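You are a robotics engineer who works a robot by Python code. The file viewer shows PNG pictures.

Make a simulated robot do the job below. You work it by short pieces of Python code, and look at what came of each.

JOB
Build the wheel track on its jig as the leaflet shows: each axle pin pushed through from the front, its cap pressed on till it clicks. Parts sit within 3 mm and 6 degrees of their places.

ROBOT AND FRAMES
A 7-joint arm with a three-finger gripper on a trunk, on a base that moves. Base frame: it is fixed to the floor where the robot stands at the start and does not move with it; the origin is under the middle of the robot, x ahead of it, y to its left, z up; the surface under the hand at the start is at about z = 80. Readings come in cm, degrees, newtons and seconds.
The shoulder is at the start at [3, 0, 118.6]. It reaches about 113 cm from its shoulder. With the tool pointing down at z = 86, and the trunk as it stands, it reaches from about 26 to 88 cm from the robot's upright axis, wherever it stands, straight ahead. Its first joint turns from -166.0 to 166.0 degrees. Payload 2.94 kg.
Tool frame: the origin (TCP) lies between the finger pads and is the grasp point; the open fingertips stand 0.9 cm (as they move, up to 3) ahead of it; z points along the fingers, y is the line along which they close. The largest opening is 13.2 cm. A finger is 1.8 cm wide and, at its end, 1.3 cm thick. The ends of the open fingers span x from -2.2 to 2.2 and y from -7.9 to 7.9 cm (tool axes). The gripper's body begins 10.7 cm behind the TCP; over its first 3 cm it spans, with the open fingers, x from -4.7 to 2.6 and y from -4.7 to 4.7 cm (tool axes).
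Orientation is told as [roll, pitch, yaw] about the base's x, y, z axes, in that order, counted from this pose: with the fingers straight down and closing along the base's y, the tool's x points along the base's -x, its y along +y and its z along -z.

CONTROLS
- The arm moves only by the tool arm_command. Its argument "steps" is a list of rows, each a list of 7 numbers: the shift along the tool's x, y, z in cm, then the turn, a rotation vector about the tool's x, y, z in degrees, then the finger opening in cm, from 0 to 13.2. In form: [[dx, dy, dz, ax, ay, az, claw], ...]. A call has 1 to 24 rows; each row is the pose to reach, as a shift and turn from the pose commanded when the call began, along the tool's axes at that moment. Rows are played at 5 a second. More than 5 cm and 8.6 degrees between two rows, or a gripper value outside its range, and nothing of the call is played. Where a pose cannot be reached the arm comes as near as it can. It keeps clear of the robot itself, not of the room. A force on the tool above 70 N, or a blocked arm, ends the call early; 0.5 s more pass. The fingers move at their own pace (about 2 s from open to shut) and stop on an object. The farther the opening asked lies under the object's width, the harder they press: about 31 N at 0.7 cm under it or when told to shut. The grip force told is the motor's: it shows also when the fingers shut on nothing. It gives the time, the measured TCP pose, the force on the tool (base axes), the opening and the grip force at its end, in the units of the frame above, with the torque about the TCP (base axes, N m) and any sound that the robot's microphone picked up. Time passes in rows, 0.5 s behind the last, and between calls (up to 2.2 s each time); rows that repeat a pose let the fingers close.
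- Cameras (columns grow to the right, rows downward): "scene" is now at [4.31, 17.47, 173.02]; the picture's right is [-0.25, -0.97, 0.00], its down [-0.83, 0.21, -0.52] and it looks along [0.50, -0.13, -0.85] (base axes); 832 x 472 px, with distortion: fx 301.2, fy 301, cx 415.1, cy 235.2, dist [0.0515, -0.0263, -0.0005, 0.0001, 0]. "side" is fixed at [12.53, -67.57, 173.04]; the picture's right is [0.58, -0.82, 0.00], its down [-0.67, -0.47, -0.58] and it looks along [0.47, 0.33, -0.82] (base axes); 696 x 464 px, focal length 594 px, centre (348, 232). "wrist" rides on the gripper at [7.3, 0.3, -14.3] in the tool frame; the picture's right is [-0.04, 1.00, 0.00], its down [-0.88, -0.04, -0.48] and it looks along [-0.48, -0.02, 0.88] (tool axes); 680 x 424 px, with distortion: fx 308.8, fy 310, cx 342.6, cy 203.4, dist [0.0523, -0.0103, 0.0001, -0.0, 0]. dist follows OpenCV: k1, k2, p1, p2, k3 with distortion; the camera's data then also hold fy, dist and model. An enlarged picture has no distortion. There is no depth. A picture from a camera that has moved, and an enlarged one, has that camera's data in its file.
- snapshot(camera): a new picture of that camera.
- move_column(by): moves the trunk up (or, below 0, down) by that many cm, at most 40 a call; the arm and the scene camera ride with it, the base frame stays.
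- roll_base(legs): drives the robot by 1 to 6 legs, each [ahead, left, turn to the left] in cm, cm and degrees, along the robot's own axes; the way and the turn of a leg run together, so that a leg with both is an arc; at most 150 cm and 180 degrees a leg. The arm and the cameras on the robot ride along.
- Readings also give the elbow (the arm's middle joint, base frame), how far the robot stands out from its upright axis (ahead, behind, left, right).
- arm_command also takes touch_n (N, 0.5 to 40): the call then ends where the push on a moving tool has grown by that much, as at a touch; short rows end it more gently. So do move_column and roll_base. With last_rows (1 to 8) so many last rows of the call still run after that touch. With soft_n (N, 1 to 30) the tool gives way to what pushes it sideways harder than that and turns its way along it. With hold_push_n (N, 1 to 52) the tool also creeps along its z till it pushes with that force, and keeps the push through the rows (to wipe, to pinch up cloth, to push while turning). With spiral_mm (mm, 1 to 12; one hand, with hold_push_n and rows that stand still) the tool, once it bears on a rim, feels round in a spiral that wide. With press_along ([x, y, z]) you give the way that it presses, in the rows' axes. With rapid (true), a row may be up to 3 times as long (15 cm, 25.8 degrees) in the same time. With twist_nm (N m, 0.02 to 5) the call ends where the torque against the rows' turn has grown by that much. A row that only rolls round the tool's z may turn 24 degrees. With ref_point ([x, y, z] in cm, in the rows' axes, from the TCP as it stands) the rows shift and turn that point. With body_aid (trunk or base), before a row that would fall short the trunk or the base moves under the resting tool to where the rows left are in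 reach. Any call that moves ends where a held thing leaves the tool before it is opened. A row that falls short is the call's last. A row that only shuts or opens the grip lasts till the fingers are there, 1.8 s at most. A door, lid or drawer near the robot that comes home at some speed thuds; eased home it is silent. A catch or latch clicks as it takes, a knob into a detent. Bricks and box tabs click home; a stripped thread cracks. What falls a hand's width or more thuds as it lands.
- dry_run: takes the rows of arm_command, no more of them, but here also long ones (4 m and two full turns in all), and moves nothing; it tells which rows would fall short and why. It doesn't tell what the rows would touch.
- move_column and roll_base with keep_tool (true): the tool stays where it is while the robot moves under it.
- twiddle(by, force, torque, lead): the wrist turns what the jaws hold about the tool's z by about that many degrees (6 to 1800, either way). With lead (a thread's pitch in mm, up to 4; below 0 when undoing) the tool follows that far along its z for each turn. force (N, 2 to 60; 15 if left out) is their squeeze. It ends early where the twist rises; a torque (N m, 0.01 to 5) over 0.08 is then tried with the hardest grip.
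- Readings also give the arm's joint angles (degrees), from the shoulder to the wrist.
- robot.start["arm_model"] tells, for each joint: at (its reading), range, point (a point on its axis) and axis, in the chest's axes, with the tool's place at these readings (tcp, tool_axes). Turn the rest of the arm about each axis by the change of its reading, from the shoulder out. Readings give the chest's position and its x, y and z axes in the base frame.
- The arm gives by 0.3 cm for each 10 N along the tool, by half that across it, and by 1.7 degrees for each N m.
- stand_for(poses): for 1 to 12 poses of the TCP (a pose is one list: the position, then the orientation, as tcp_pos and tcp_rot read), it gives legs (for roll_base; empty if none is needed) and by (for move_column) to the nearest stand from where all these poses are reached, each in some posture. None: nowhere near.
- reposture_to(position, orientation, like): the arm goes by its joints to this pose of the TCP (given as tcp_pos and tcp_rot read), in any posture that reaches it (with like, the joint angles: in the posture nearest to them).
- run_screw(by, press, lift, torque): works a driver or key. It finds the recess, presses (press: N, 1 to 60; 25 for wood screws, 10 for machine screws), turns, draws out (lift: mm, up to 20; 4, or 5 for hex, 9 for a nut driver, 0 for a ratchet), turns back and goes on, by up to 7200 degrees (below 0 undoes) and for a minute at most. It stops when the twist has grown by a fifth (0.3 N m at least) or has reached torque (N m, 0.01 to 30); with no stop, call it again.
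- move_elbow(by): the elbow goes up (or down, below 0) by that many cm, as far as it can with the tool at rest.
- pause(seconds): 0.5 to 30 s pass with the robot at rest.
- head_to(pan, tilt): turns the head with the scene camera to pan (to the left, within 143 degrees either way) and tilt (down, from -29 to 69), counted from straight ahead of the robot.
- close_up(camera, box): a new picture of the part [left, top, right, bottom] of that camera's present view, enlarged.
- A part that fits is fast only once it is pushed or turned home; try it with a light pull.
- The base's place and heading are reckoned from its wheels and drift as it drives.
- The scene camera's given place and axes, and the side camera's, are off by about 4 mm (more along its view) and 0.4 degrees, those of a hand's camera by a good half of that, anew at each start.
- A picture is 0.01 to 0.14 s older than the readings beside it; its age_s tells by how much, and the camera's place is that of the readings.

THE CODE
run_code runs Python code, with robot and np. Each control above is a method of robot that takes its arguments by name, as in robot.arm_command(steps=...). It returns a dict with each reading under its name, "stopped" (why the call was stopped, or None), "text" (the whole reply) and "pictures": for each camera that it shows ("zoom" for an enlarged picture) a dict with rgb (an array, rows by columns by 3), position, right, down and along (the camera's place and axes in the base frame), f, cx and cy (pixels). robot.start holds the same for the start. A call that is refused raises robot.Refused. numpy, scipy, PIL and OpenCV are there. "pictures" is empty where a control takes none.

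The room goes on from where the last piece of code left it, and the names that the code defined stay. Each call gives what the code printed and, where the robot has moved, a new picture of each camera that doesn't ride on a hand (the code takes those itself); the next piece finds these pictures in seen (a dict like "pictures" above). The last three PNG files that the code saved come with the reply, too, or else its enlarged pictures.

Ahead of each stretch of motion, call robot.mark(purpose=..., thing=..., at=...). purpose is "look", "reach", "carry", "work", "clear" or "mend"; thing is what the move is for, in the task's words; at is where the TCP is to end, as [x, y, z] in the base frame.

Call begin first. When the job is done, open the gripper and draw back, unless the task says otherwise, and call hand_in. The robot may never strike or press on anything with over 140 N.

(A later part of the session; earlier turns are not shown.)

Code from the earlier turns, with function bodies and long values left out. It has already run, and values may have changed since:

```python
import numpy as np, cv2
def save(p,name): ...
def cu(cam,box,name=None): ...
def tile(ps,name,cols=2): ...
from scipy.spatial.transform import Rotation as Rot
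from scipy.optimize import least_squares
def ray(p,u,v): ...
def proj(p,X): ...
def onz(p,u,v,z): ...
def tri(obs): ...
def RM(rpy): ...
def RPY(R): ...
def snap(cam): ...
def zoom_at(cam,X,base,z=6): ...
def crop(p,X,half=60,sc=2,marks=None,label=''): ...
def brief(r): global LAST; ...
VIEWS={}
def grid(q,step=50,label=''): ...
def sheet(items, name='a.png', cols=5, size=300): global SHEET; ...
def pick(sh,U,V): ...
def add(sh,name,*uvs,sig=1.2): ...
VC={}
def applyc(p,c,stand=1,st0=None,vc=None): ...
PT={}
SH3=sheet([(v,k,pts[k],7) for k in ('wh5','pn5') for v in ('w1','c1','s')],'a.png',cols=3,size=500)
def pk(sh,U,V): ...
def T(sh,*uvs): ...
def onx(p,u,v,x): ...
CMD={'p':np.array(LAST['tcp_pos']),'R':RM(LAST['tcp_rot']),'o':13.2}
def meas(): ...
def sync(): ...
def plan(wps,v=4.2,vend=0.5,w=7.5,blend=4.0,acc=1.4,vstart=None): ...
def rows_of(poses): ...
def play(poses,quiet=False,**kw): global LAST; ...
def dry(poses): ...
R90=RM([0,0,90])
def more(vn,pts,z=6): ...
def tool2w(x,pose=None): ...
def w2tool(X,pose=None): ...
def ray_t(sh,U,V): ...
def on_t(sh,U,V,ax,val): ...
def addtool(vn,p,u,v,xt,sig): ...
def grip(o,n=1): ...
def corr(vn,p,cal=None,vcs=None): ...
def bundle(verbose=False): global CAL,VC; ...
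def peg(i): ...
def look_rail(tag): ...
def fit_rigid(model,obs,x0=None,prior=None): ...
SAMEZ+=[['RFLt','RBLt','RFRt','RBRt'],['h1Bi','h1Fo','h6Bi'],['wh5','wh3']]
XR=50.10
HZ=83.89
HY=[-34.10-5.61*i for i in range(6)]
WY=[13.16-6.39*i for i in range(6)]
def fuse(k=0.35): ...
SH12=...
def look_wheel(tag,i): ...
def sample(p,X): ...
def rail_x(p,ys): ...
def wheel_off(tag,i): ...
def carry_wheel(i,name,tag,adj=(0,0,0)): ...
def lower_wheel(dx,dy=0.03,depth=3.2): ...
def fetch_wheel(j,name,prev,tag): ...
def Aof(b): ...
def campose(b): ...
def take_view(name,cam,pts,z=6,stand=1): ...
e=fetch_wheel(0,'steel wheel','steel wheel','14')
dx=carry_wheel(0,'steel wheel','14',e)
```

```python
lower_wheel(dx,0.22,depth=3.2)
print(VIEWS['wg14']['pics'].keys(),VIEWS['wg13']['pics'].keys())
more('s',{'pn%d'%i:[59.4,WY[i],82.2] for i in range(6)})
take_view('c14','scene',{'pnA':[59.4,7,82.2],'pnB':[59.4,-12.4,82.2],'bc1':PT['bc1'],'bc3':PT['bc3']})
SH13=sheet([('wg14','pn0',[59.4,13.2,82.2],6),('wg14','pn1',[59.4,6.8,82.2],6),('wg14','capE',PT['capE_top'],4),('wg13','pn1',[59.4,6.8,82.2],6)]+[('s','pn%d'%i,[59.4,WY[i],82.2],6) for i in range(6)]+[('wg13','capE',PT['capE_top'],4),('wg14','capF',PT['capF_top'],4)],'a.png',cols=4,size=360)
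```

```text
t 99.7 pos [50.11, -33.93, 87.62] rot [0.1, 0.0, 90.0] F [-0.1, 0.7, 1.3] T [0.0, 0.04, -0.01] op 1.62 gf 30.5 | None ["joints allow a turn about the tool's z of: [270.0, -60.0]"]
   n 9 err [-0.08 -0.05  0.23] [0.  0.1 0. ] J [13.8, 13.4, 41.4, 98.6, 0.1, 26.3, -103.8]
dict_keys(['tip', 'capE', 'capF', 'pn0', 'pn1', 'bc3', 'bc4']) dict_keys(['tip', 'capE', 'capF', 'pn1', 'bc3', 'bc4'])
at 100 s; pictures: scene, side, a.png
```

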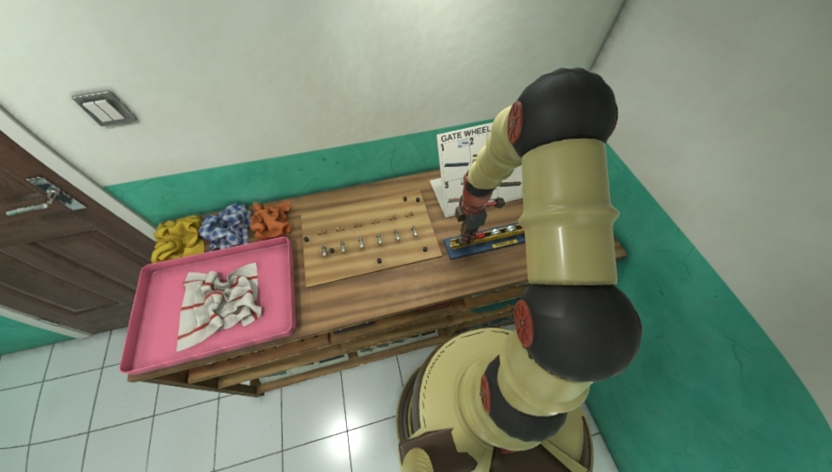

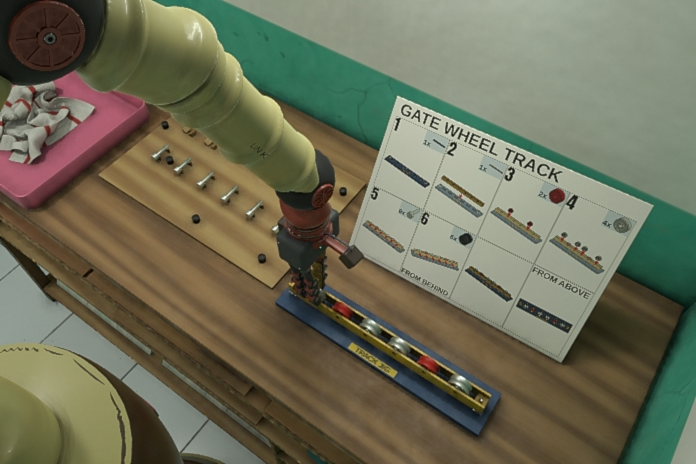

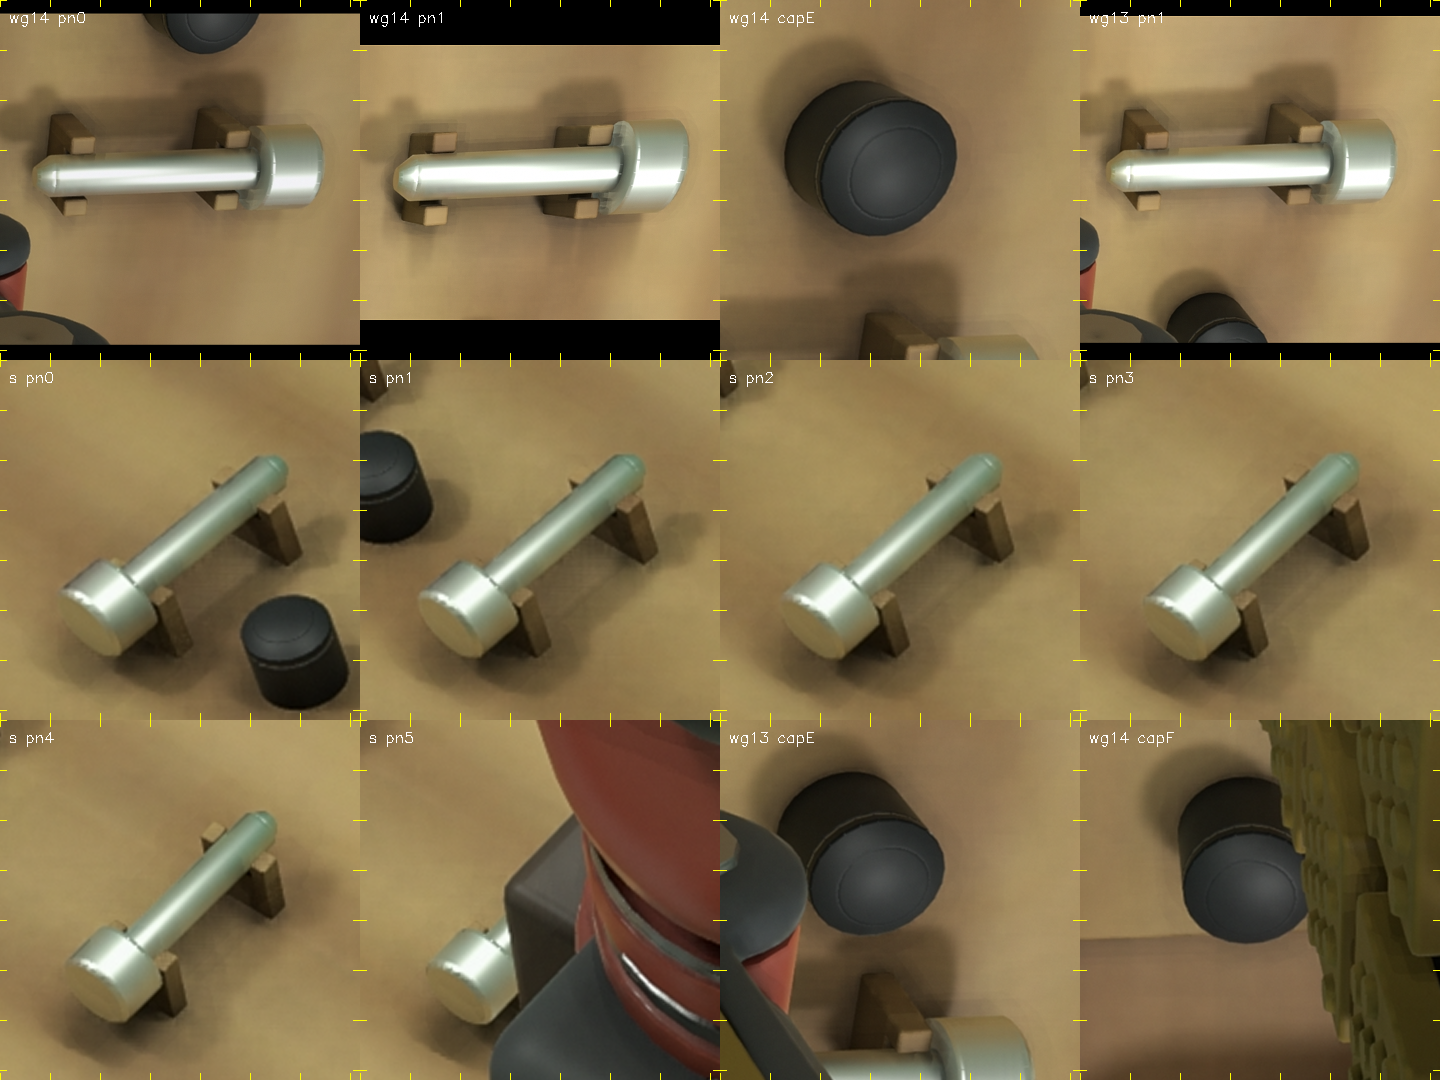

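```python
add(SH13,'post0BR',(83,146),(272,506));add(SH13,'post0BL',(75,208));add(SH13,'post0FR',(237,139),(163,596));add(SH13,'post0FL',(226,202))
add(SH13,'post1BR',(445,141),(1156,140),(629,504));add(SH13,'post1BL',(435,215),(1148,202));add(SH13,'post1FR',(600,135),(1310,133),(523,596));add(SH13,'post1FL',(587,209),(1298,196))
add(SH13,'post2BR',(987,503));add(SH13,'post2FR',(885,598));add(SH13,'post3BR',(1346,503));add(SH13,'post3FR',(1245,598));add(SH13,'post4BR',(264,862));add(SH13,'post4FR',(166,960));add(SH13,'post4BL',(214,832))
add(SH12,'post5BR',(69,670));add(SH12,'post5BL',(62,719));add(SH12,'post5FR',(188,665));add(SH12,'post5FL',(179,713));add(SH3,'post5BR',(213,843),(763,656),(1339,703));add(SH3,'post5BL',(290,840),(686,671),(1276,659));add(SH3,'post5FR',(1226,815))
add(SH13,'capE_top',(895,173),(884,884));add(SH13,'capF_top',(1252,893))
SAMEZ.append(['post%d%s'%(i,k) for i in range(6) for k in ('BR','BL','FR','FL')])
bundle()
for k in sorted(PT):
    if k.startswith(('post','cap','h1','h6','R','bc','p1','p2')): print(k,PT[k],end=' | ')
zp=PT['post0BR'][2]
print('\npin0 tip',onz(*pk(SH13,33,177),zp),'pin1 tip',onz(*pk(SH13,393,181),zp),onz(*pk(SH13,1106,174),zp),'cone start',onz(*pk(SH13,412,160),zp),onz(*pk(SH13,410,200),zp))
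print('head end',onz(*pk(SH13,672,119),zp),onz(*pk(SH13,660,209),zp),'head under',onz(*pk(SH13,614,122),zp),onz(*pk(SH13,603,213),zp))
print('end face centres',[onx(*pk(SH13,*uv),57.27) for uv in ((93,627),(450,628),(813,630),(1173,631),(97,992),(457,994))])
print({v:VC[v] for v in ('wg13','wg14','w6')})
```

```text
rms 0.38 []
wrist [-0.02  0.16  0.2  -0.15  0.02  0.1 ] +- [0.1  0.14 0.23 0.1  0.12 0.1 ]
RBLt [ 51.37 -29.27  84.64] | RBRt [ 51.3  -66.89  84.64] | RFLt [ 48.9  -29.25  84.64] | RFRt [ 48.8  -66.83  84.64] | bc1 [ 48.13 -25.72  80.71] | bc2 [ 78.   -25.81  80.71] | bc3 [48.27 20.16 80.71] | bc4 [78.15 19.96 80.71] | capA_top [51.26 -4.47 82.13] | capB_top [ 51.62 -20.61  82.13] | capC_top [ 73.05 -23.61  82.13] | capD_top [ 74.69 -19.04  82.13] | capE_top [59.17 10.46 82.13] | capF_top [65.94 18.59 82.13] | h1Bi [ 51.08 -34.05  83.87] | h1Fo [ 48.87 -34.08  83.87] | h6Bi [ 51.06 -62.12  83.87] | p1BL [ 51.35 -29.26  82.02] | p1BR [ 51.35 -31.22  82.02] | p1FL [ 48.81 -29.24  82.02] | p1FR [ 48.81 -31.21  82.03] | p2BL [ 51.31 -65.03  82.02] | p2BR [ 51.32 -66.98  82.02] | p2FL [ 48.74 -65.    82.02] | p2FR [ 48.78 -67.01  82.02] | post0BL [61.02 13.72 82.06] | post0BR [61.01 12.62 82.06] | post0FL [58.48 13.72 82.06] | post0FR [58.49 12.61 82.06] | post1BL [61.01  7.31 82.06] | post1BR [60.99  6.21 82.06] | post1FL [58.46  7.33 82.06] | post1FR [58.46  6.22 82.06] | post2BR [60.97 -0.15 82.06] | post2FR [58.46 -0.17 82.06] | post3BL [60.98 -5.43 82.06] | post3BR [60.97 -6.52 82.06] | post3FR [58.44 -6.52 82.06] | post4BL [ 60.94 -11.83  82.06] | post4BR [ 60.93 -12.93  82.06] | post4FR [ 58.41 -12.93  82.06] | post5BL [ 60.93 -18.24  82.06] | post5BR [ 60.91 -19.36  82.06] | post5FL [ 58.4  -18.25  82.06] | post5FR [ 58.4  -19.34  82.06] | 
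pin0 tip [61.79 13.13 82.06] pin1 tip [61.78  6.76 82.06] [61.77  6.78 82.06] cone start [61.5   6.46 82.06] [61.46  7.06 82.06]
head end [57.33  6.05 82.06] [57.21  7.38 82.06] head under [58.26  6.05 82.06] [58.16  7.4  82.06]
end face centres [array([57.27, 12.93, 82.19]), array([57.27,  6.72, 82.08]), array([57.27,  0.33, 82.05]), array([57.27, -5.98, 82.  ]), array([ 57.27, -12.4 ,  82.02]), array([ 57.27, -18.72,  81.94])]
{'wg13': array([-0.09,  0.07,  0.09,  0.02,  0.07, -0.08]), 'wg14': array([-0.  ,  0.03, -0.03,  0.04, -0.03,  0.08]), 'w6': array([ 0.02,  0.04,  0.09,  0.08,  0.01, -0.05])}
at 100 s; pictures: none, as the robot has not moved
```

```python
R00=RM([0,0,0])
PY=[13.17-6.393*i for i in range(6)]; PU=[58.22-0.016*i for i in range(6)]; PZ=82.06   # PU: underside of the head
GX=1.05; GZ=2.30; SHANK=3.57
CMD['p']=np.array([50.10,-33.93,87.56])
p0=CMD['p'].copy()
robot.mark(purpose='clear',thing='steel wheel',at=list(p0+[0,0,4]))
play([(p0,CMD['R'].copy(),3.2)],quiet=True)
g=np.array([PU[5]-GX,PY[5]+0.03,PZ+GZ])
robot.mark(purpose='reach',thing='axle pin',at=list(g))
ps=plan([(p0+[0,0,4.5],R90,3.2),(g+[0,0,6],R00,2.5),(g,R00,2.5)],v=4.4,w=8.2,vend=0.5,acc=1.3,blend=3)
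r=play(ps)
def overlay(q,segs,col=(0,255,0)):
    im=np.ascontiguousarray(q['rgb']); pc=corr(q['view'],q)
    for s in segs:
        uv=(proj(pc,np.array(s))*16).astype(np.int32); cv2.polylines(im,[uv],False,col,1,cv2.LINE_AA,4)
def circ(c,r,ax=0,n=25):
    t=np.linspace(0,2*np.pi,n); o=np.zeros((n,3)); k=[i for i in range(3) if i!=ax]; o[:,k[0]]=r*np.cos(t); o[:,k[1]]=r*np.sin(t); return o+c
def redraw(sh,name='a.png'): tile([grid(q,label=q['view']) for q in sh[:-1]],name,sh[-1][0])
def look_pin(tag,j):
    X=np.array([PU[j]+1.2,PY[j],PZ]); V=take_view('wp'+tag,'wrist',{'pin':X},z=3.5); print('cam pose',V['pos'],RPY(V['R']))
    more('s',{'pin':X})
    sh=sheet([('wp'+tag,'pin',X,6),('s','pin',X,7)],'a.png',cols=2,size=500)
    for q in sh[:-1]: overlay(q,[circ([PU[j],PY[j],PZ],.7),circ([PU[j]-.93,PY[j],PZ],.7),circ([PU[j]+SHANK-.3,PY[j],PZ],.32)])
    redraw(sh); return sh
SH=look_pin('1',5); save(VIEWS['wp1']['base'],'b.png')
```

```text
t 105.0 pos [57.21, -18.73, 84.32] rot [0.0, -0.1, 0.1] F [-0.8, 0.7, 0.6] T [-0.01, 0.02, 0.01] op 2.48 gf 0.1 | None ["joints allow a turn about the tool's z of: [160.0, -170.0]"]
   n 17 err [ 0.12  0.04 -0.04] [ 0.  -0.1  0.1] J [-3.9, 22.7, 39.6, 89.4, 0.2, 28.0, 3.8]
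cam pose [ 57.16 -18.79  84.42] [-0.03  0.02  0.01]
at 105 s; pictures: scene, side, a.png, b.png
```

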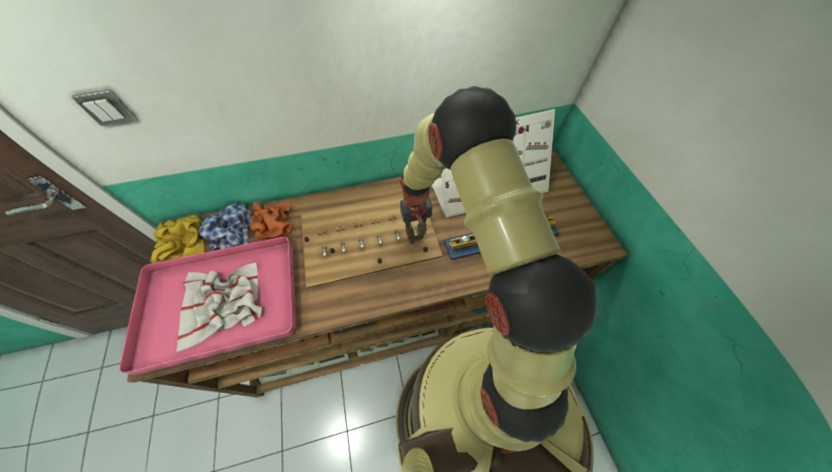

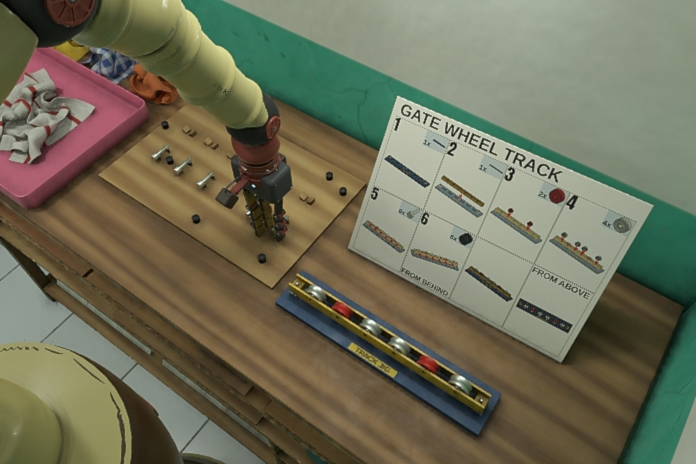

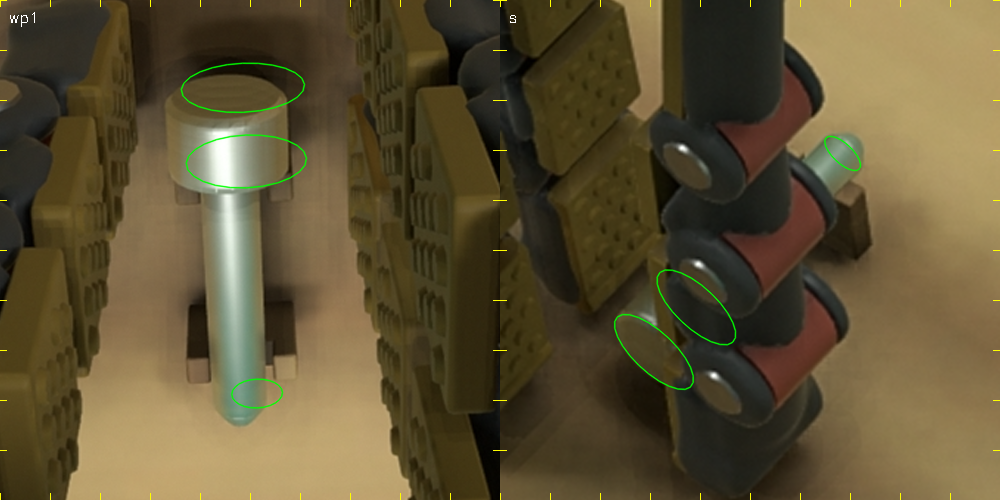

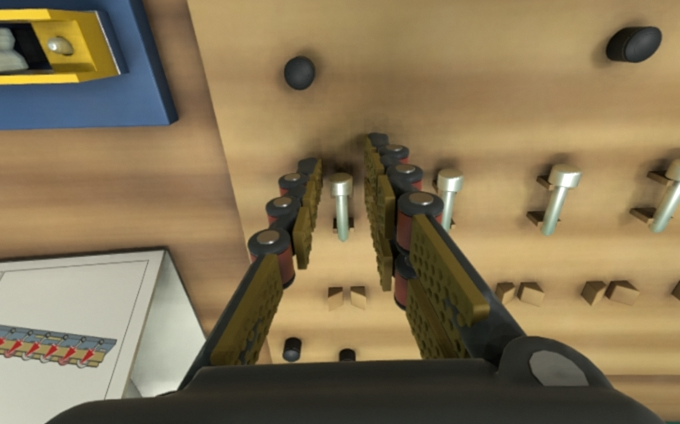

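```python
SHp1=SH
more('wp1',{'capA':PT['capA_top'],'capB':PT['capB_top'],'capD':PT['capD_top'],'peg1':PT['peg1top'],'jBL':PT['jBL'],'pn3':[59.7,PY[3],82]},z=5)
more('s',{'hole%d'%i:[XR,HY[i],HZ] for i in range(6)})
SH14=sheet([('wp1','capA',PT['capA_top'],4),('wp1','capB',PT['capB_top'],4),('wp1','capD',PT['capD_top'],4),('wp1','peg1',PT['peg1top'],5),('wp1','jBL',PT['jBL'],4),('wp1','pn3',[59.7,PY[3],82],5)],'a.png',cols=3,size=360)
SH15=sheet([('s','hole%d'%i,[XR,HY[i],HZ],5) for i in range(6)],'b.png',cols=3,size=360)
```

```text
at 105 s; pictures: a.png, b.png
```

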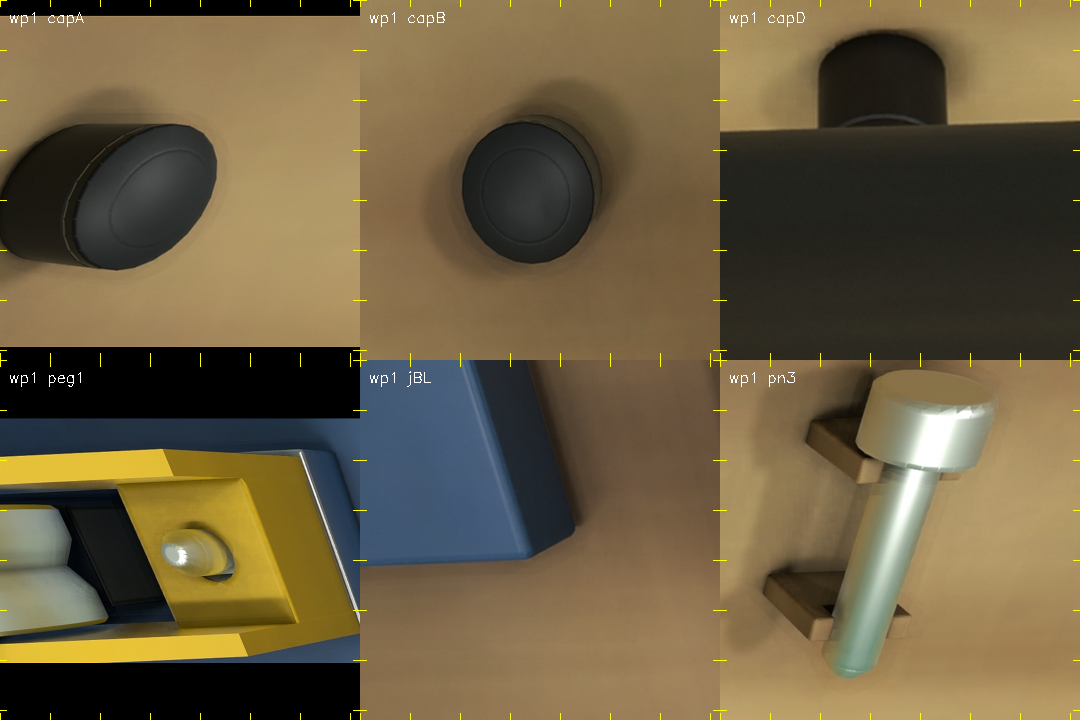

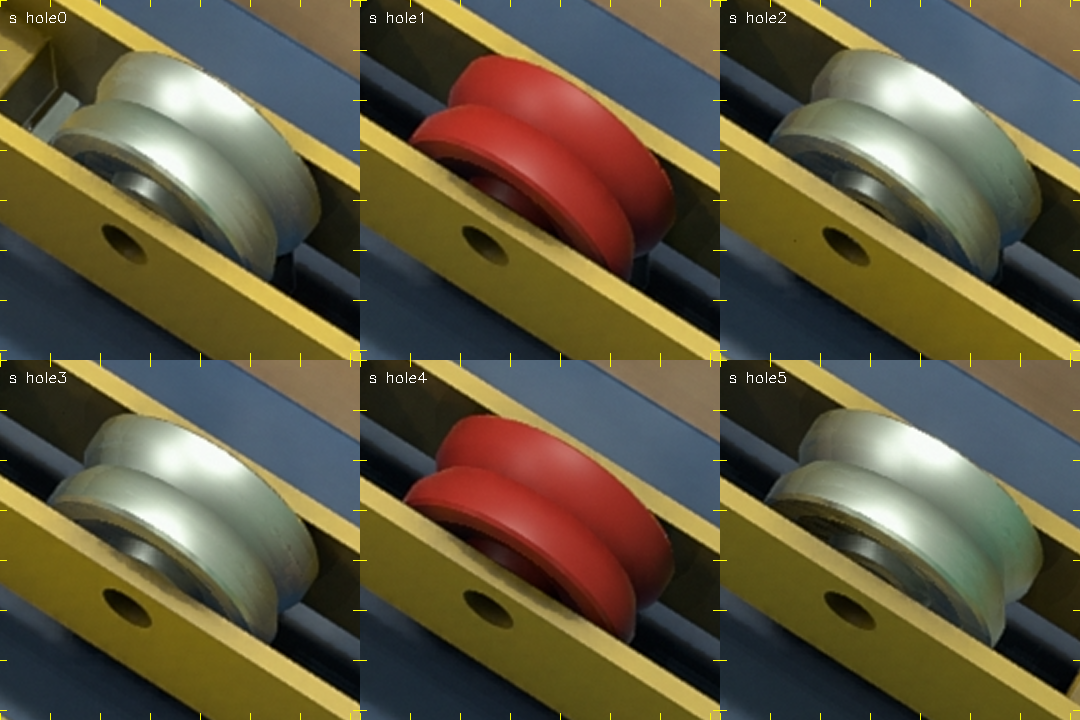

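```python
add(SHp1,'post5BR',(199,370));add(SHp1,'post5BL',(286,365))
add(SH14,'capA_top',(154,197));add(SH14,'capB_top',(526,194));add(SH14,'jBL',(529,559),sig=2);add(SH14,'RFLt',(162,449));add(SH14,'RBLt',(248,656));add(SH14,'p1FL',(302,452));add(SH14,'post3BR',(822,628));add(SH14,'post3FR',(870,472))
for i,uv in enumerate(((125,244),(485,246),(846,247),(127,608),(489,609),(850,611))):
    add(SH15,'hF%d'%i,uv); PT['hF%d'%i]=np.array([48.87,HY[i],HZ])
SAMEZ[[i for i,g in enumerate(SAMEZ) if 'h1Fo' in g][0]]+=['hF%d'%i for i in range(6)]
bundle()
for k in sorted(PT):
    if k.startswith(('post5','post0','cap','h','R','bc1')): print(k,PT[k],end=' | ')
print(); print({v:VC[v] for v in ('wp1','wg13','wg14','w6','w3','w2','w1')})
zp=PT['post5BR'][2]
def truepose(vn):
    V=VIEWS[vn]; vc=VC.get(vn,np.zeros(6)); return V['pos']+vc[:3],Rot.from_rotvec(np.radians(vc[3:])).as_matrix()@V['R']
tp=truepose('wp1'); print(tp[0],RPY(tp[1]))
for nm,uv in (('tip',(239,423)),('end face',(226,100)),('headL',(167,140)),('headR',(289,136))): print(nm,onz(*pk(SHp1,*uv),zp),w2tool(onz(*pk(SHp1,*uv),zp),tp))
def on_t(sh,U,V,ax,val):
    o,d=ray(*pk(sh,U,V)); p,R=truepose(pick(sh,U,V)[0]['view']); o=R.T@(o-p); d=R.T@d; return o+d*(val-o[ax])/d[ax]
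print('single -x corner',on_t(SHp1,136,143,0,-0.9),'pair lead +x corner',on_t(SHp1,349,97,0,-0.4),'pair lead -x',on_t(SHp1,349,238,0,-2.2))
```

```text
rms 0.4 []
wrist [-0.01  0.08  0.12 -0.17  0.01  0.11] +- [0.07 0.12 0.22 0.09 0.11 0.1 ]
RBLt [ 51.35 -29.36  84.69] | RBRt [ 51.26 -66.98  84.69] | RFLt [ 48.86 -29.36  84.69] | RFRt [ 48.76 -66.92  84.69] | bc1 [ 48.11 -25.8   80.73] | capA_top [51.25 -4.56 82.15] | capB_top [ 51.59 -20.71  82.15] | capC_top [ 73.05 -23.71  82.15] | capD_top [ 74.68 -19.14  82.15] | capE_top [59.17 10.37 82.15] | capF_top [65.94 18.49 82.15] | h1Bi [ 51.06 -34.15  83.9 ] | h1Fo [ 48.85 -34.18  83.9 ] | h6Bi [ 51.04 -62.22  83.9 ] | hF0 [ 48.85 -34.17  83.9 ] | hF1 [ 48.82 -39.77  83.9 ] | hF2 [ 48.81 -45.36  83.9 ] | hF3 [ 48.81 -50.96  83.9 ] | hF4 [ 48.81 -56.57  83.9 ] | hF5 [ 48.79 -62.17  83.9 ] | post0BL [61.02 13.63 82.07] | post0BR [61.01 12.53 82.07] | post0FL [58.48 13.63 82.07] | post0FR [58.49 12.52 82.07] | post5BL [ 60.9  -18.33  82.07] | post5BR [ 60.9  -19.44  82.07] | post5FL [ 58.38 -18.34  82.07] | post5FR [ 58.38 -19.43  82.07] | 
{'wp1': array([-0.08,  0.07,  0.04,  0.06, -0.06, -0.01]), 'wg13': array([-0.09,  0.07,  0.09,  0.02,  0.06, -0.08]), 'wg14': array([ 0.  ,  0.03, -0.04,  0.04, -0.03,  0.08]), 'w6': array([ 0.02,  0.05,  0.1 ,  0.02,  0.02, -0.05]), 'w3': array([ 0.15, -0.04,  0.04,  0.06, -0.02, -0.15]), 'w2': array([-0.04, -0.08, -0.11, -0.13,  0.03,  0.12]), 'w1': array([ 0.06, -0.06,  0.04, -0.09, -0.01, -0.03])}
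[ 57.09 -18.72  84.46] [ 0.04 -0.04  0.  ]
tip [ 61.73 -18.96  82.07] [-4.64 -0.25  2.4 ]
end face [ 57.22 -18.91  82.07] [-0.13 -0.2   2.39]
headL [ 57.69 -19.62  82.07] [-0.6  -0.9   2.39]
headR [ 57.71 -18.2   82.07] [-0.62  0.51  2.39]
single -x corner [-0.9  -1.32  2.97] pair lead +x corner [-0.4   1.24  2.94] pair lead -x [-2.2   1.21  2.75]
at 105 s; pictures: none, as the robot has not moved
```

```python
HY=[-34.17-5.60*i for i in range(6)]; HX=[48.85-0.012*i for i in range(6)]; HZ=83.90; RT=84.69
PY=[13.08-6.393*i for i in range(6)]; PU=[58.22-0.018*i for i in range(6)]; PZ=82.07
CMD['p']=np.array([57.11,-18.73,84.43])
q=CMD['p']+[0,-0.1,0]
r=play([(q,R00,2.5),(q,R00,0.4)])
def look_hold(tag):
    X=tool2w([-2.4,0,2.4]); V=take_view('wh'+tag,'wrist',{'pin':X},z=3.5)
    return sheet([('wh'+tag,'pin',tool2w([-2.4,0,2.4],(V['pos'],V['R'])),6)],'b.png',cols=1,size=500)
SHh=look_hold('1')
```

```text
t 106.3 pos [57.27, -18.84, 84.35] rot [0.1, 0.0, 0.2] F [0.7, 1.4, -0.2] T [0.08, -0.01, 0.0] op 1.37 gf 26.6 | None ["joints allow a turn about the tool's z of: [160.0, -170.0]"]
   n 2 err [ 0.16 -0.01 -0.08] [0.1 0.  0.2] J [-3.8, 22.8, 39.5, 89.3, 0.3, 28.2, 3.5]
at 106 s; pictures: scene, side, b.png
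```

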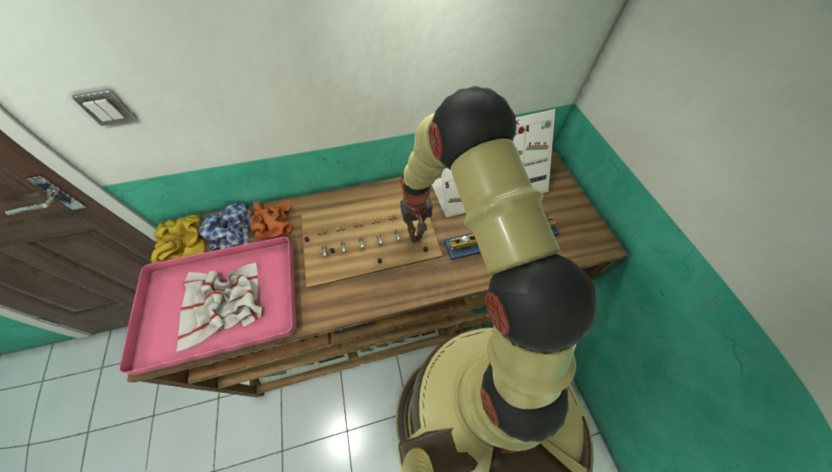

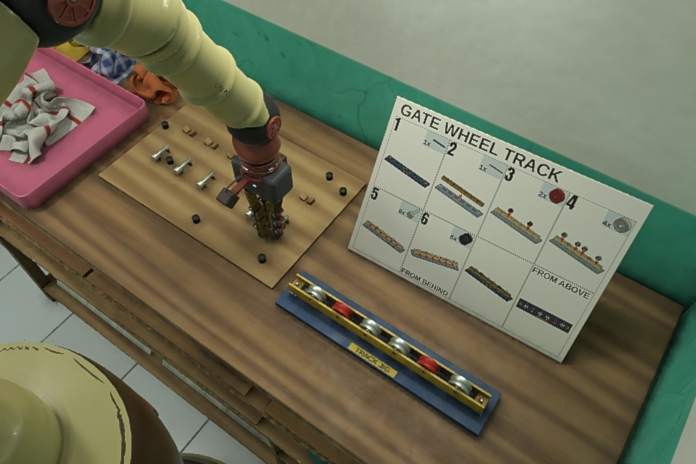

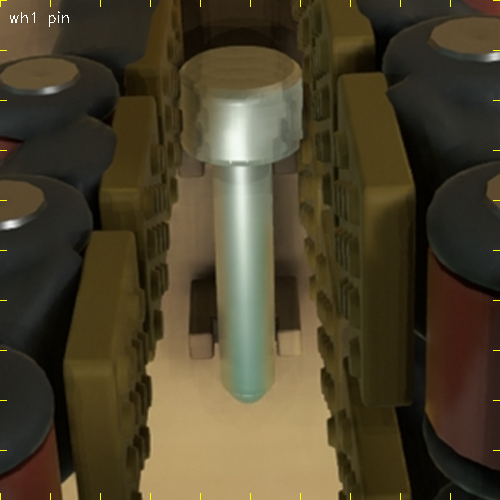

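```python
PINT=np.array([-4.64,-0.06,2.40])   # pin tip in the tool frame
def carry_pin(i,gap=0.45):
    p0=CMD['p'].copy(); pre=np.array([HX[i]-gap,HY[i],HZ])-R00@PINT
    robot.mark(purpose='carry',thing='axle pin',at=list(pre))
    wps=[(p0+[0,0,5.0],R00,0.4),(np.array([43.2,max(HY[i]+4,-30) if i<1 else -30,89.8]),R00,0.4)]
    if i>=2: wps.append((pre+[-0.6,3,2.2],R00,0.4))
    wps+=[(pre+[-0.5,0,0.3],R00,0.4),(pre,R00,0.4)]
    ps=plan(wps,v=4.4,vend=0.35,acc=1.1,vstart=0.5)
    return play(ps)
def look_hole(tag,i,w=5):
    X=np.array([HX[i]-0.6,HY[i],HZ]); V=take_view('wi'+tag,'wrist',{'hole':X,'pin':tool2w([-2.4,0,2.4])},z=4)
    more('wi'+tag,{'n%d'%k:[HX[k],HY[k],HZ] for k in range(6) if 1<abs(k-i)<4},z=5); more('s',{'ins':X})
    print('cam pose',V['pos'],RPY(V['R']))
    its=[('wi'+tag,'hole',X,w),('wi'+tag,'pin',tool2w([-2.4,0,2.4],(V['pos'],V['R'])),6),('s','ins',X,7)]+[('wi'+tag,'n%d'%k,[HX[k],HY[k],HZ],w) for k in range(6) if 'n%d'%k in V['pics']]
    return sheet(its,'a.png',cols=3,size=500)
r=carry_pin(0)
SH=look_hole('1',0); save(VIEWS['wi1']['base'],'b.png')
```

```text
t 109.7 pos [43.7, -34.19, 86.2] rot [0.0, -0.2, 0.1] F [0.1, -0.8, -0.7] T [-0.04, 0.01, -0.02] op 1.37 gf 26.4 | None ["joints allow a turn about the tool's z of: [190.0, -150.0]"]
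   n 12 err [-0.06 -0.08 -0.1 ] [ 0.  -0.2  0.1] J [16.1, 8.5, 45.3, 106.2, 0.4, 19.8, -16.5]
cam pose [ 43.79 -34.08  86.31] [-0.03 -0.08  0.11]
at 110 s; pictures: scene, side, a.png, b.png
```

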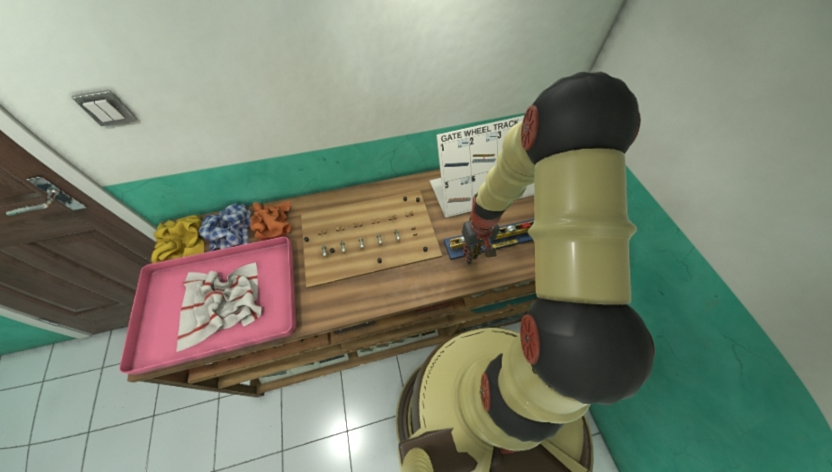

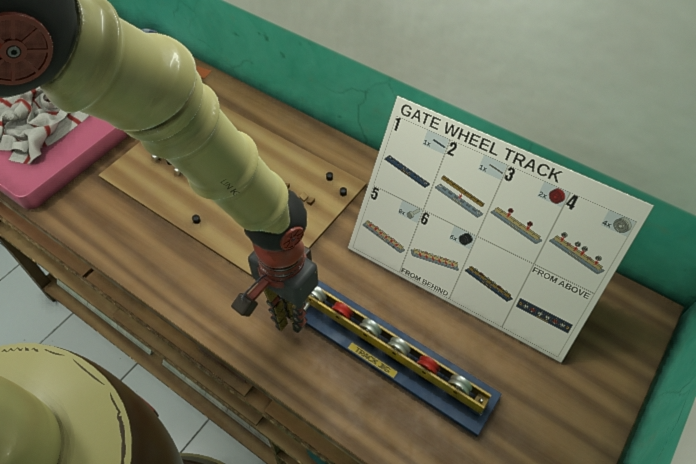

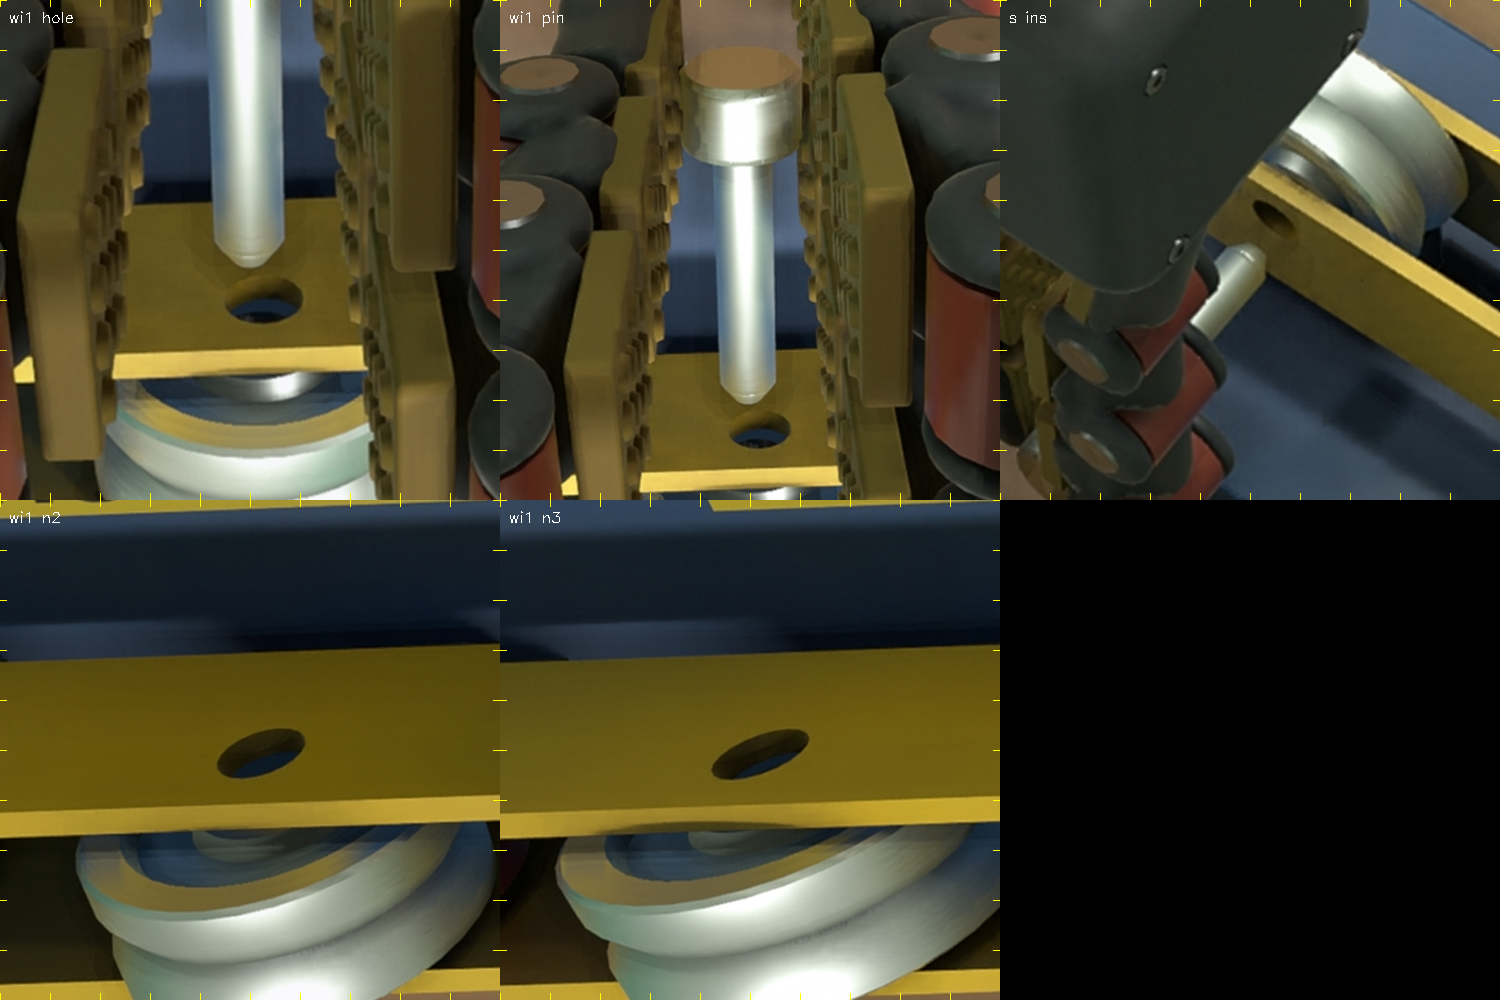

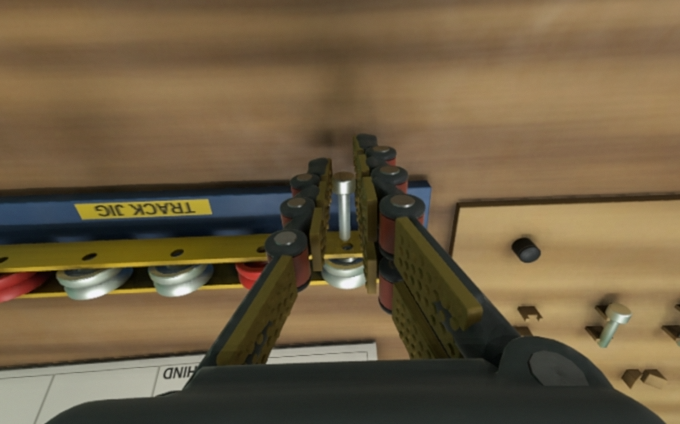

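```python
def register(vn,obs,sig=0.012):
    """obs: list of (X,(sheet,U,V)); fits this view's pose correction"""
    def res(x):
        r=[]
        for X,(sh,U,V) in obs:
            q,u,v=pick(sh,U,V); o,d=ray(corr(vn,q,None,{vn:x}),u,v); r.append(np.cross(np.array(X)-o,d)/sig)
        return np.concatenate(r+[x/[.08,.08,.08,.08,.08,.08]])
    s=least_squares(res,np.zeros(6)); VC[vn]=s.x; print('reg',s.x,'res',np.abs(s.fun[:-6]).max().round(1)); return truepose(vn)
HF=lambda k:np.array([HX[k],HY[k],HZ])
tp=register('wi1',[(HF(0),(SH,263.5,300)),(HF(2),(SH,261,753)),(HF(3),(SH,760,754))]); print(tp[0],RPY(tp[1]))
tt=on_t(SH,249.5,264,2,2.40); print('tip in tool',tt,'world',tool2w(tt,tp),'hole',HF(0))
print('with side',T(SH,(249.5,262),(1255,252)),'hole by side',T(SH,(263.5,300),(1276,218)))
print('pin axis',on_t(SH,742,67,2,2.4),on_t(SH,744,200,2,2.4),on_t(SH,748,370,2,2.4))
print('hole dia',onx(*pk(SH,224,301),HX[0]),onx(*pk(SH,303,299),HX[0]))
```

```text
reg [-0.01 -0.11 -0.02  0.03  0.   -0.05] res 0.3
[ 43.78 -34.18  86.3 ] [ 0.01 -0.08  0.06]
tip in tool [-4.61 -0.12  2.4 ] world [ 48.39 -34.29  83.9 ] hole [ 48.85 -34.17  83.9 ]
with side (array([ 48.21, -34.3 ,  84.09]), [0.02, 0.02]) hole by side (array([ 48.86, -34.16,  83.89]), [0.01, 0.01])
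pin axis [-0.01  0.    2.4 ] [-1.72 -0.05  2.4 ] [-4.13 -0.1   2.4 ]
hole dia [ 48.85 -34.57  83.89] [ 48.85 -33.77  83.9 ]
at 110 s; pictures: none, as the robot has not moved
```

```python
def pin_z_side(vn,sh_side,tipuv,headuv,sh):
    q=sh_side; pc=corr('s',q); ims=[]
    for zt in (2.2,2.4,2.6):
        a=tool2w(on_t(sh,*tipuv,2,zt),truepose(vn)); b=tool2w(on_t(sh,*headuv,2,zt),truepose(vn)); ax=(a-b)/np.linalg.norm(a-b)
        n=np.cross(ax,a-pc['position']); n/=np.linalg.norm(n)
        s=np.arange(-.6,.6,.01); prof=np.mean([sample(pc,a-ax*t+s[:,None]*n) for t in (0.7,0.8,0.9,1.0)],0)
        g=np.abs(np.gradient(prof,axis=0)).sum(1)
        print(zt,a,[round(s[i],2) for i in range(1,len(s)-1) if g[i]>g[i-1] and g[i]>=g[i+1] and g[i]>8])
        qq=dict(q,rgb=q['rgb'].copy()); overlay(qq,[[a-ax*.3+n*.335,a-ax*2+n*.335],[a-ax*.3-n*.335,a-ax*2-n*.335],[a+n*.15,a-n*.15]]); ims.append(cv2.resize(qq['rgb'][190:370,150:330],None,fx=2.5,fy=2.5))
    tile(ims,'a.png',3)
pin_z_side('wi1',SH[2],(249.5,264),(742,67),SH)
```

```text
2.2 [ 48.25 -34.29  84.1 ] [np.float64(-0.39), np.float64(-0.03), np.float64(0.03), np.float64(0.1)]
2.4 [ 48.39 -34.29  83.9 ] [np.float64(-0.32), np.float64(-0.12), np.float64(0.04), np.float64(0.11), np.float64(0.26)]
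2.6 [ 48.53 -34.3   83.7 ] [np.float64(-0.25), np.float64(-0.05), np.float64(0.02), np.float64(0.11), np.float64(0.19), np.float64(0.26), np.float64(0.31), np.float64(0.46)]
at 110 s; pictures: a.png
```

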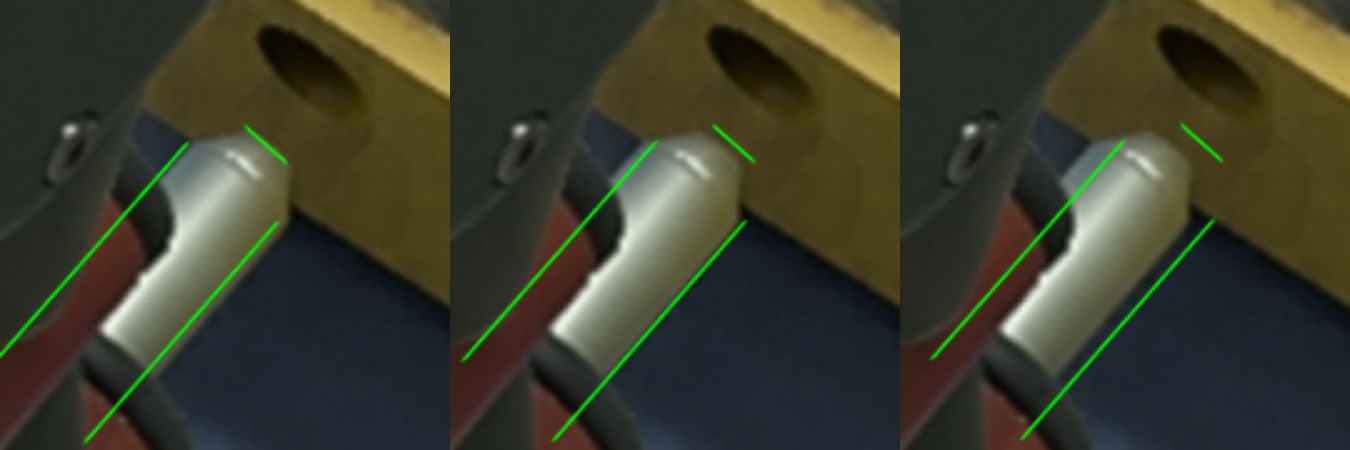

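```python
def insert_pin(i,tp,tt,yaw,dz=0.0,touch=6):
    tip=tool2w(tt,tp); p0=CMD['p'].copy(); Rc=CMD['R'].copy()
    Q=Rot.from_euler('z',yaw,degrees=True).as_matrix(); Rn=Q@Rc
    shift=np.array([0,HY[i]-tip[1],HZ-tip[2]+dz])+(Rc@tt-Rn@tt)
    trav=(HX[i]-2.2-0.17)-tp[0][0]; print('shift',shift,'travel',trav)
    xs=[0.1,0.3,0.55,0.85,1.25,1.7,2.1,trav-0.22,trav]
    robot.mark(purpose='work',thing='axle pin',at=list(tp[0]+shift+[trav,0,0]))
    ps=[(p0+shift+[x,0,0],Rn,0.4) for x in xs]
    r=play(ps,touch_n=touch)
    if r['stopped']:
        CMD['p']=ps[-1][0].copy(); CMD['R']=Rn; CMD['p'][0]=r['tcp_pos'][0]-(tp[0][0]-p0[0])
    return r
r=insert_pin(0,tp,tt,1.3,dz=-0.04)
SH=look_hole('1b',0); tile([grid(q) for q in SH[:3]],'a.png',3)
```

```text
shift [-0.    0.02 -0.04] travel 2.7029476443994582
t 111.8 pos [46.44, -34.13, 86.2] rot [0.1, -0.1, 1.2] F [0.4, -1.2, -0.6] T [-0.03, 0.03, 0.03] op 1.37 gf 26.8 | None ["joints allow a turn about the tool's z of: [190.0, -150.0]"]
   n 9 err [-0.02 -0.04 -0.06] [ 0.1 -0.1 -0.1] J [15.2, 11.1, 44.1, 102.7, 0.4, 21.9, -16.6]
cam pose [ 46.53 -34.19  86.15] [ 0.06 -0.02  1.16]
at 112 s; pictures: scene, side, a.png
```

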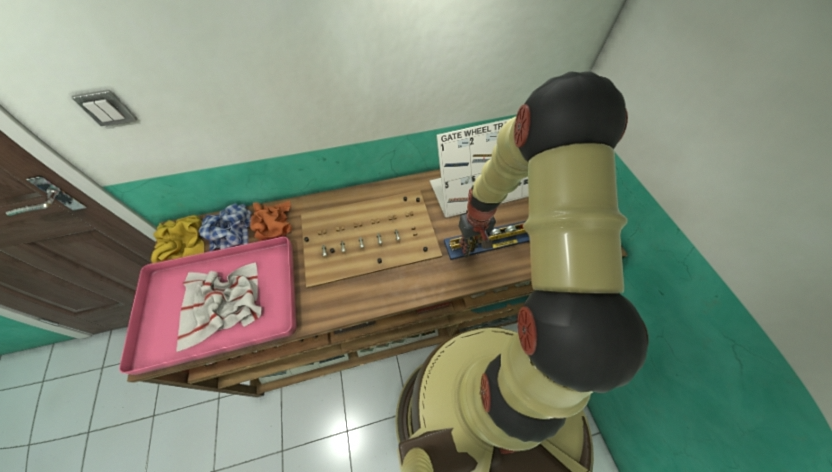

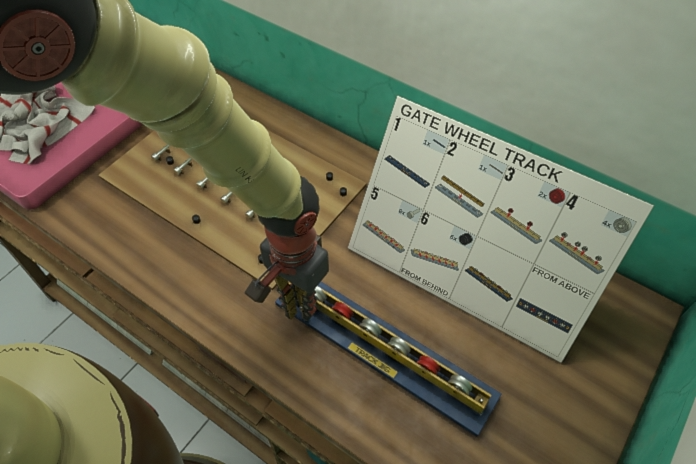

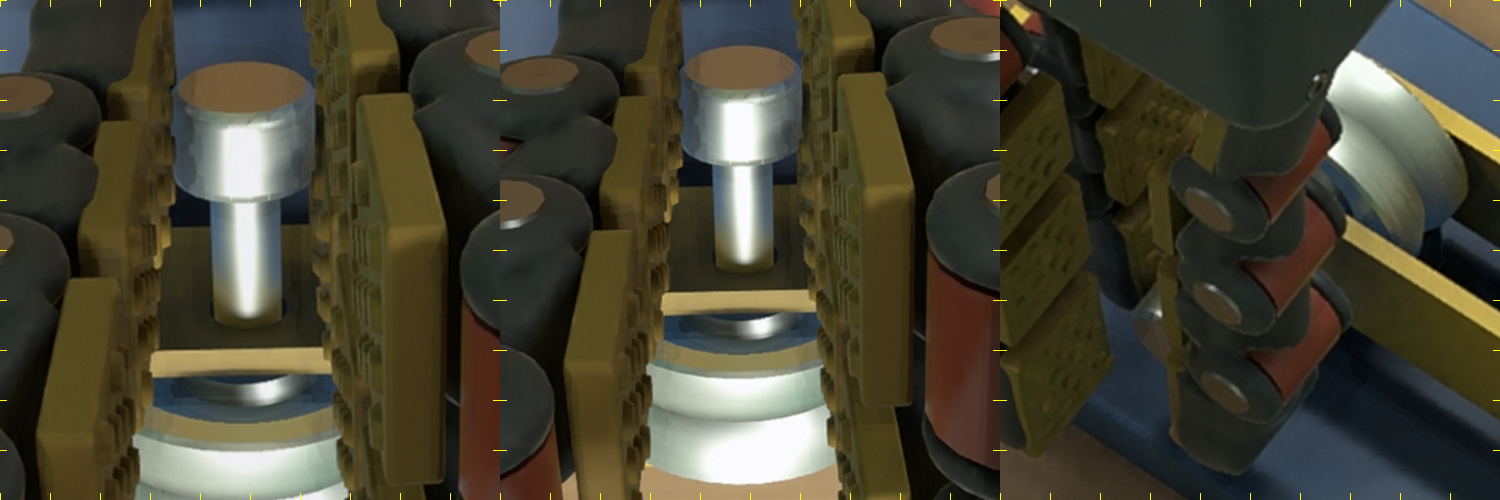

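```python
def push_pin(i,xnow,touch=8):
    p0=CMD['p'].copy(); Rc=CMD['R'].copy(); off=p0[0]-xnow
    home=HX[i]-0.94-2.2+off
    robot.mark(purpose='work',thing='axle pin',at=[HX[i]-3.14,HY[i]-1.7,p0[2]-0.45])
    o=2.3
    ps=[(p0,Rc,o),(p0+[-0.7,0,0],Rc,o),(p0+[-1.8,0,-0.2],Rc,o),(p0+[-2.6,-0.15,-0.4],Rc,o),(p0+[-2.75,-0.9,-0.45],Rc,o),(p0+[-2.65,-1.6,-0.45],R00,o)]
    b=p0+[0,-1.7,-0.45]
    for x in (p0[0]-2.35,home-1.15,home-0.75,home-0.4,home-0.15,home+0.05,home+0.2,home+0.35):
        ps.append((np.array([x,b[1],b[2]]),R00,o))
    r=play(ps,touch_n=touch)
    if r['stopped']:
        CMD['p']=np.array([r['tcp_pos'][0]+off,b[1],b[2]]); CMD['R']=R00; CMD['o']=o
    print('head face at',r['tcp_pos'][0]+2.2,'home',HX[i]-0.94)
    return r
r=push_pin(0,46.48)
SH=look_hole('1c',0,7); tile([grid(q) for q in SH[:3:2]],'a.png',2)
```

```text
t 116.1 pos [45.77, -35.91, 85.71] rot [0.3, 0.3, 0.3] F [-3.8, -0.4, -0.6] T [-0.08, 0.1, 0.02] op 2.24 gf 0.1 | None ["joints allow a turn about the tool's z of: [190.0, -150.0]"]
   n 14 err [-0.27 -0.12 -0.1 ] [0.3 0.3 0.3] J [17.5, 11.6, 44.3, 102.4, 0.5, 21.7, -18.2]
head face at 47.970000000000006 home 47.910000000000004
cam pose [ 45.86 -35.91  85.75] [0.14 0.23 0.33]
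at 116 s; pictures: scene, side, a.png
```

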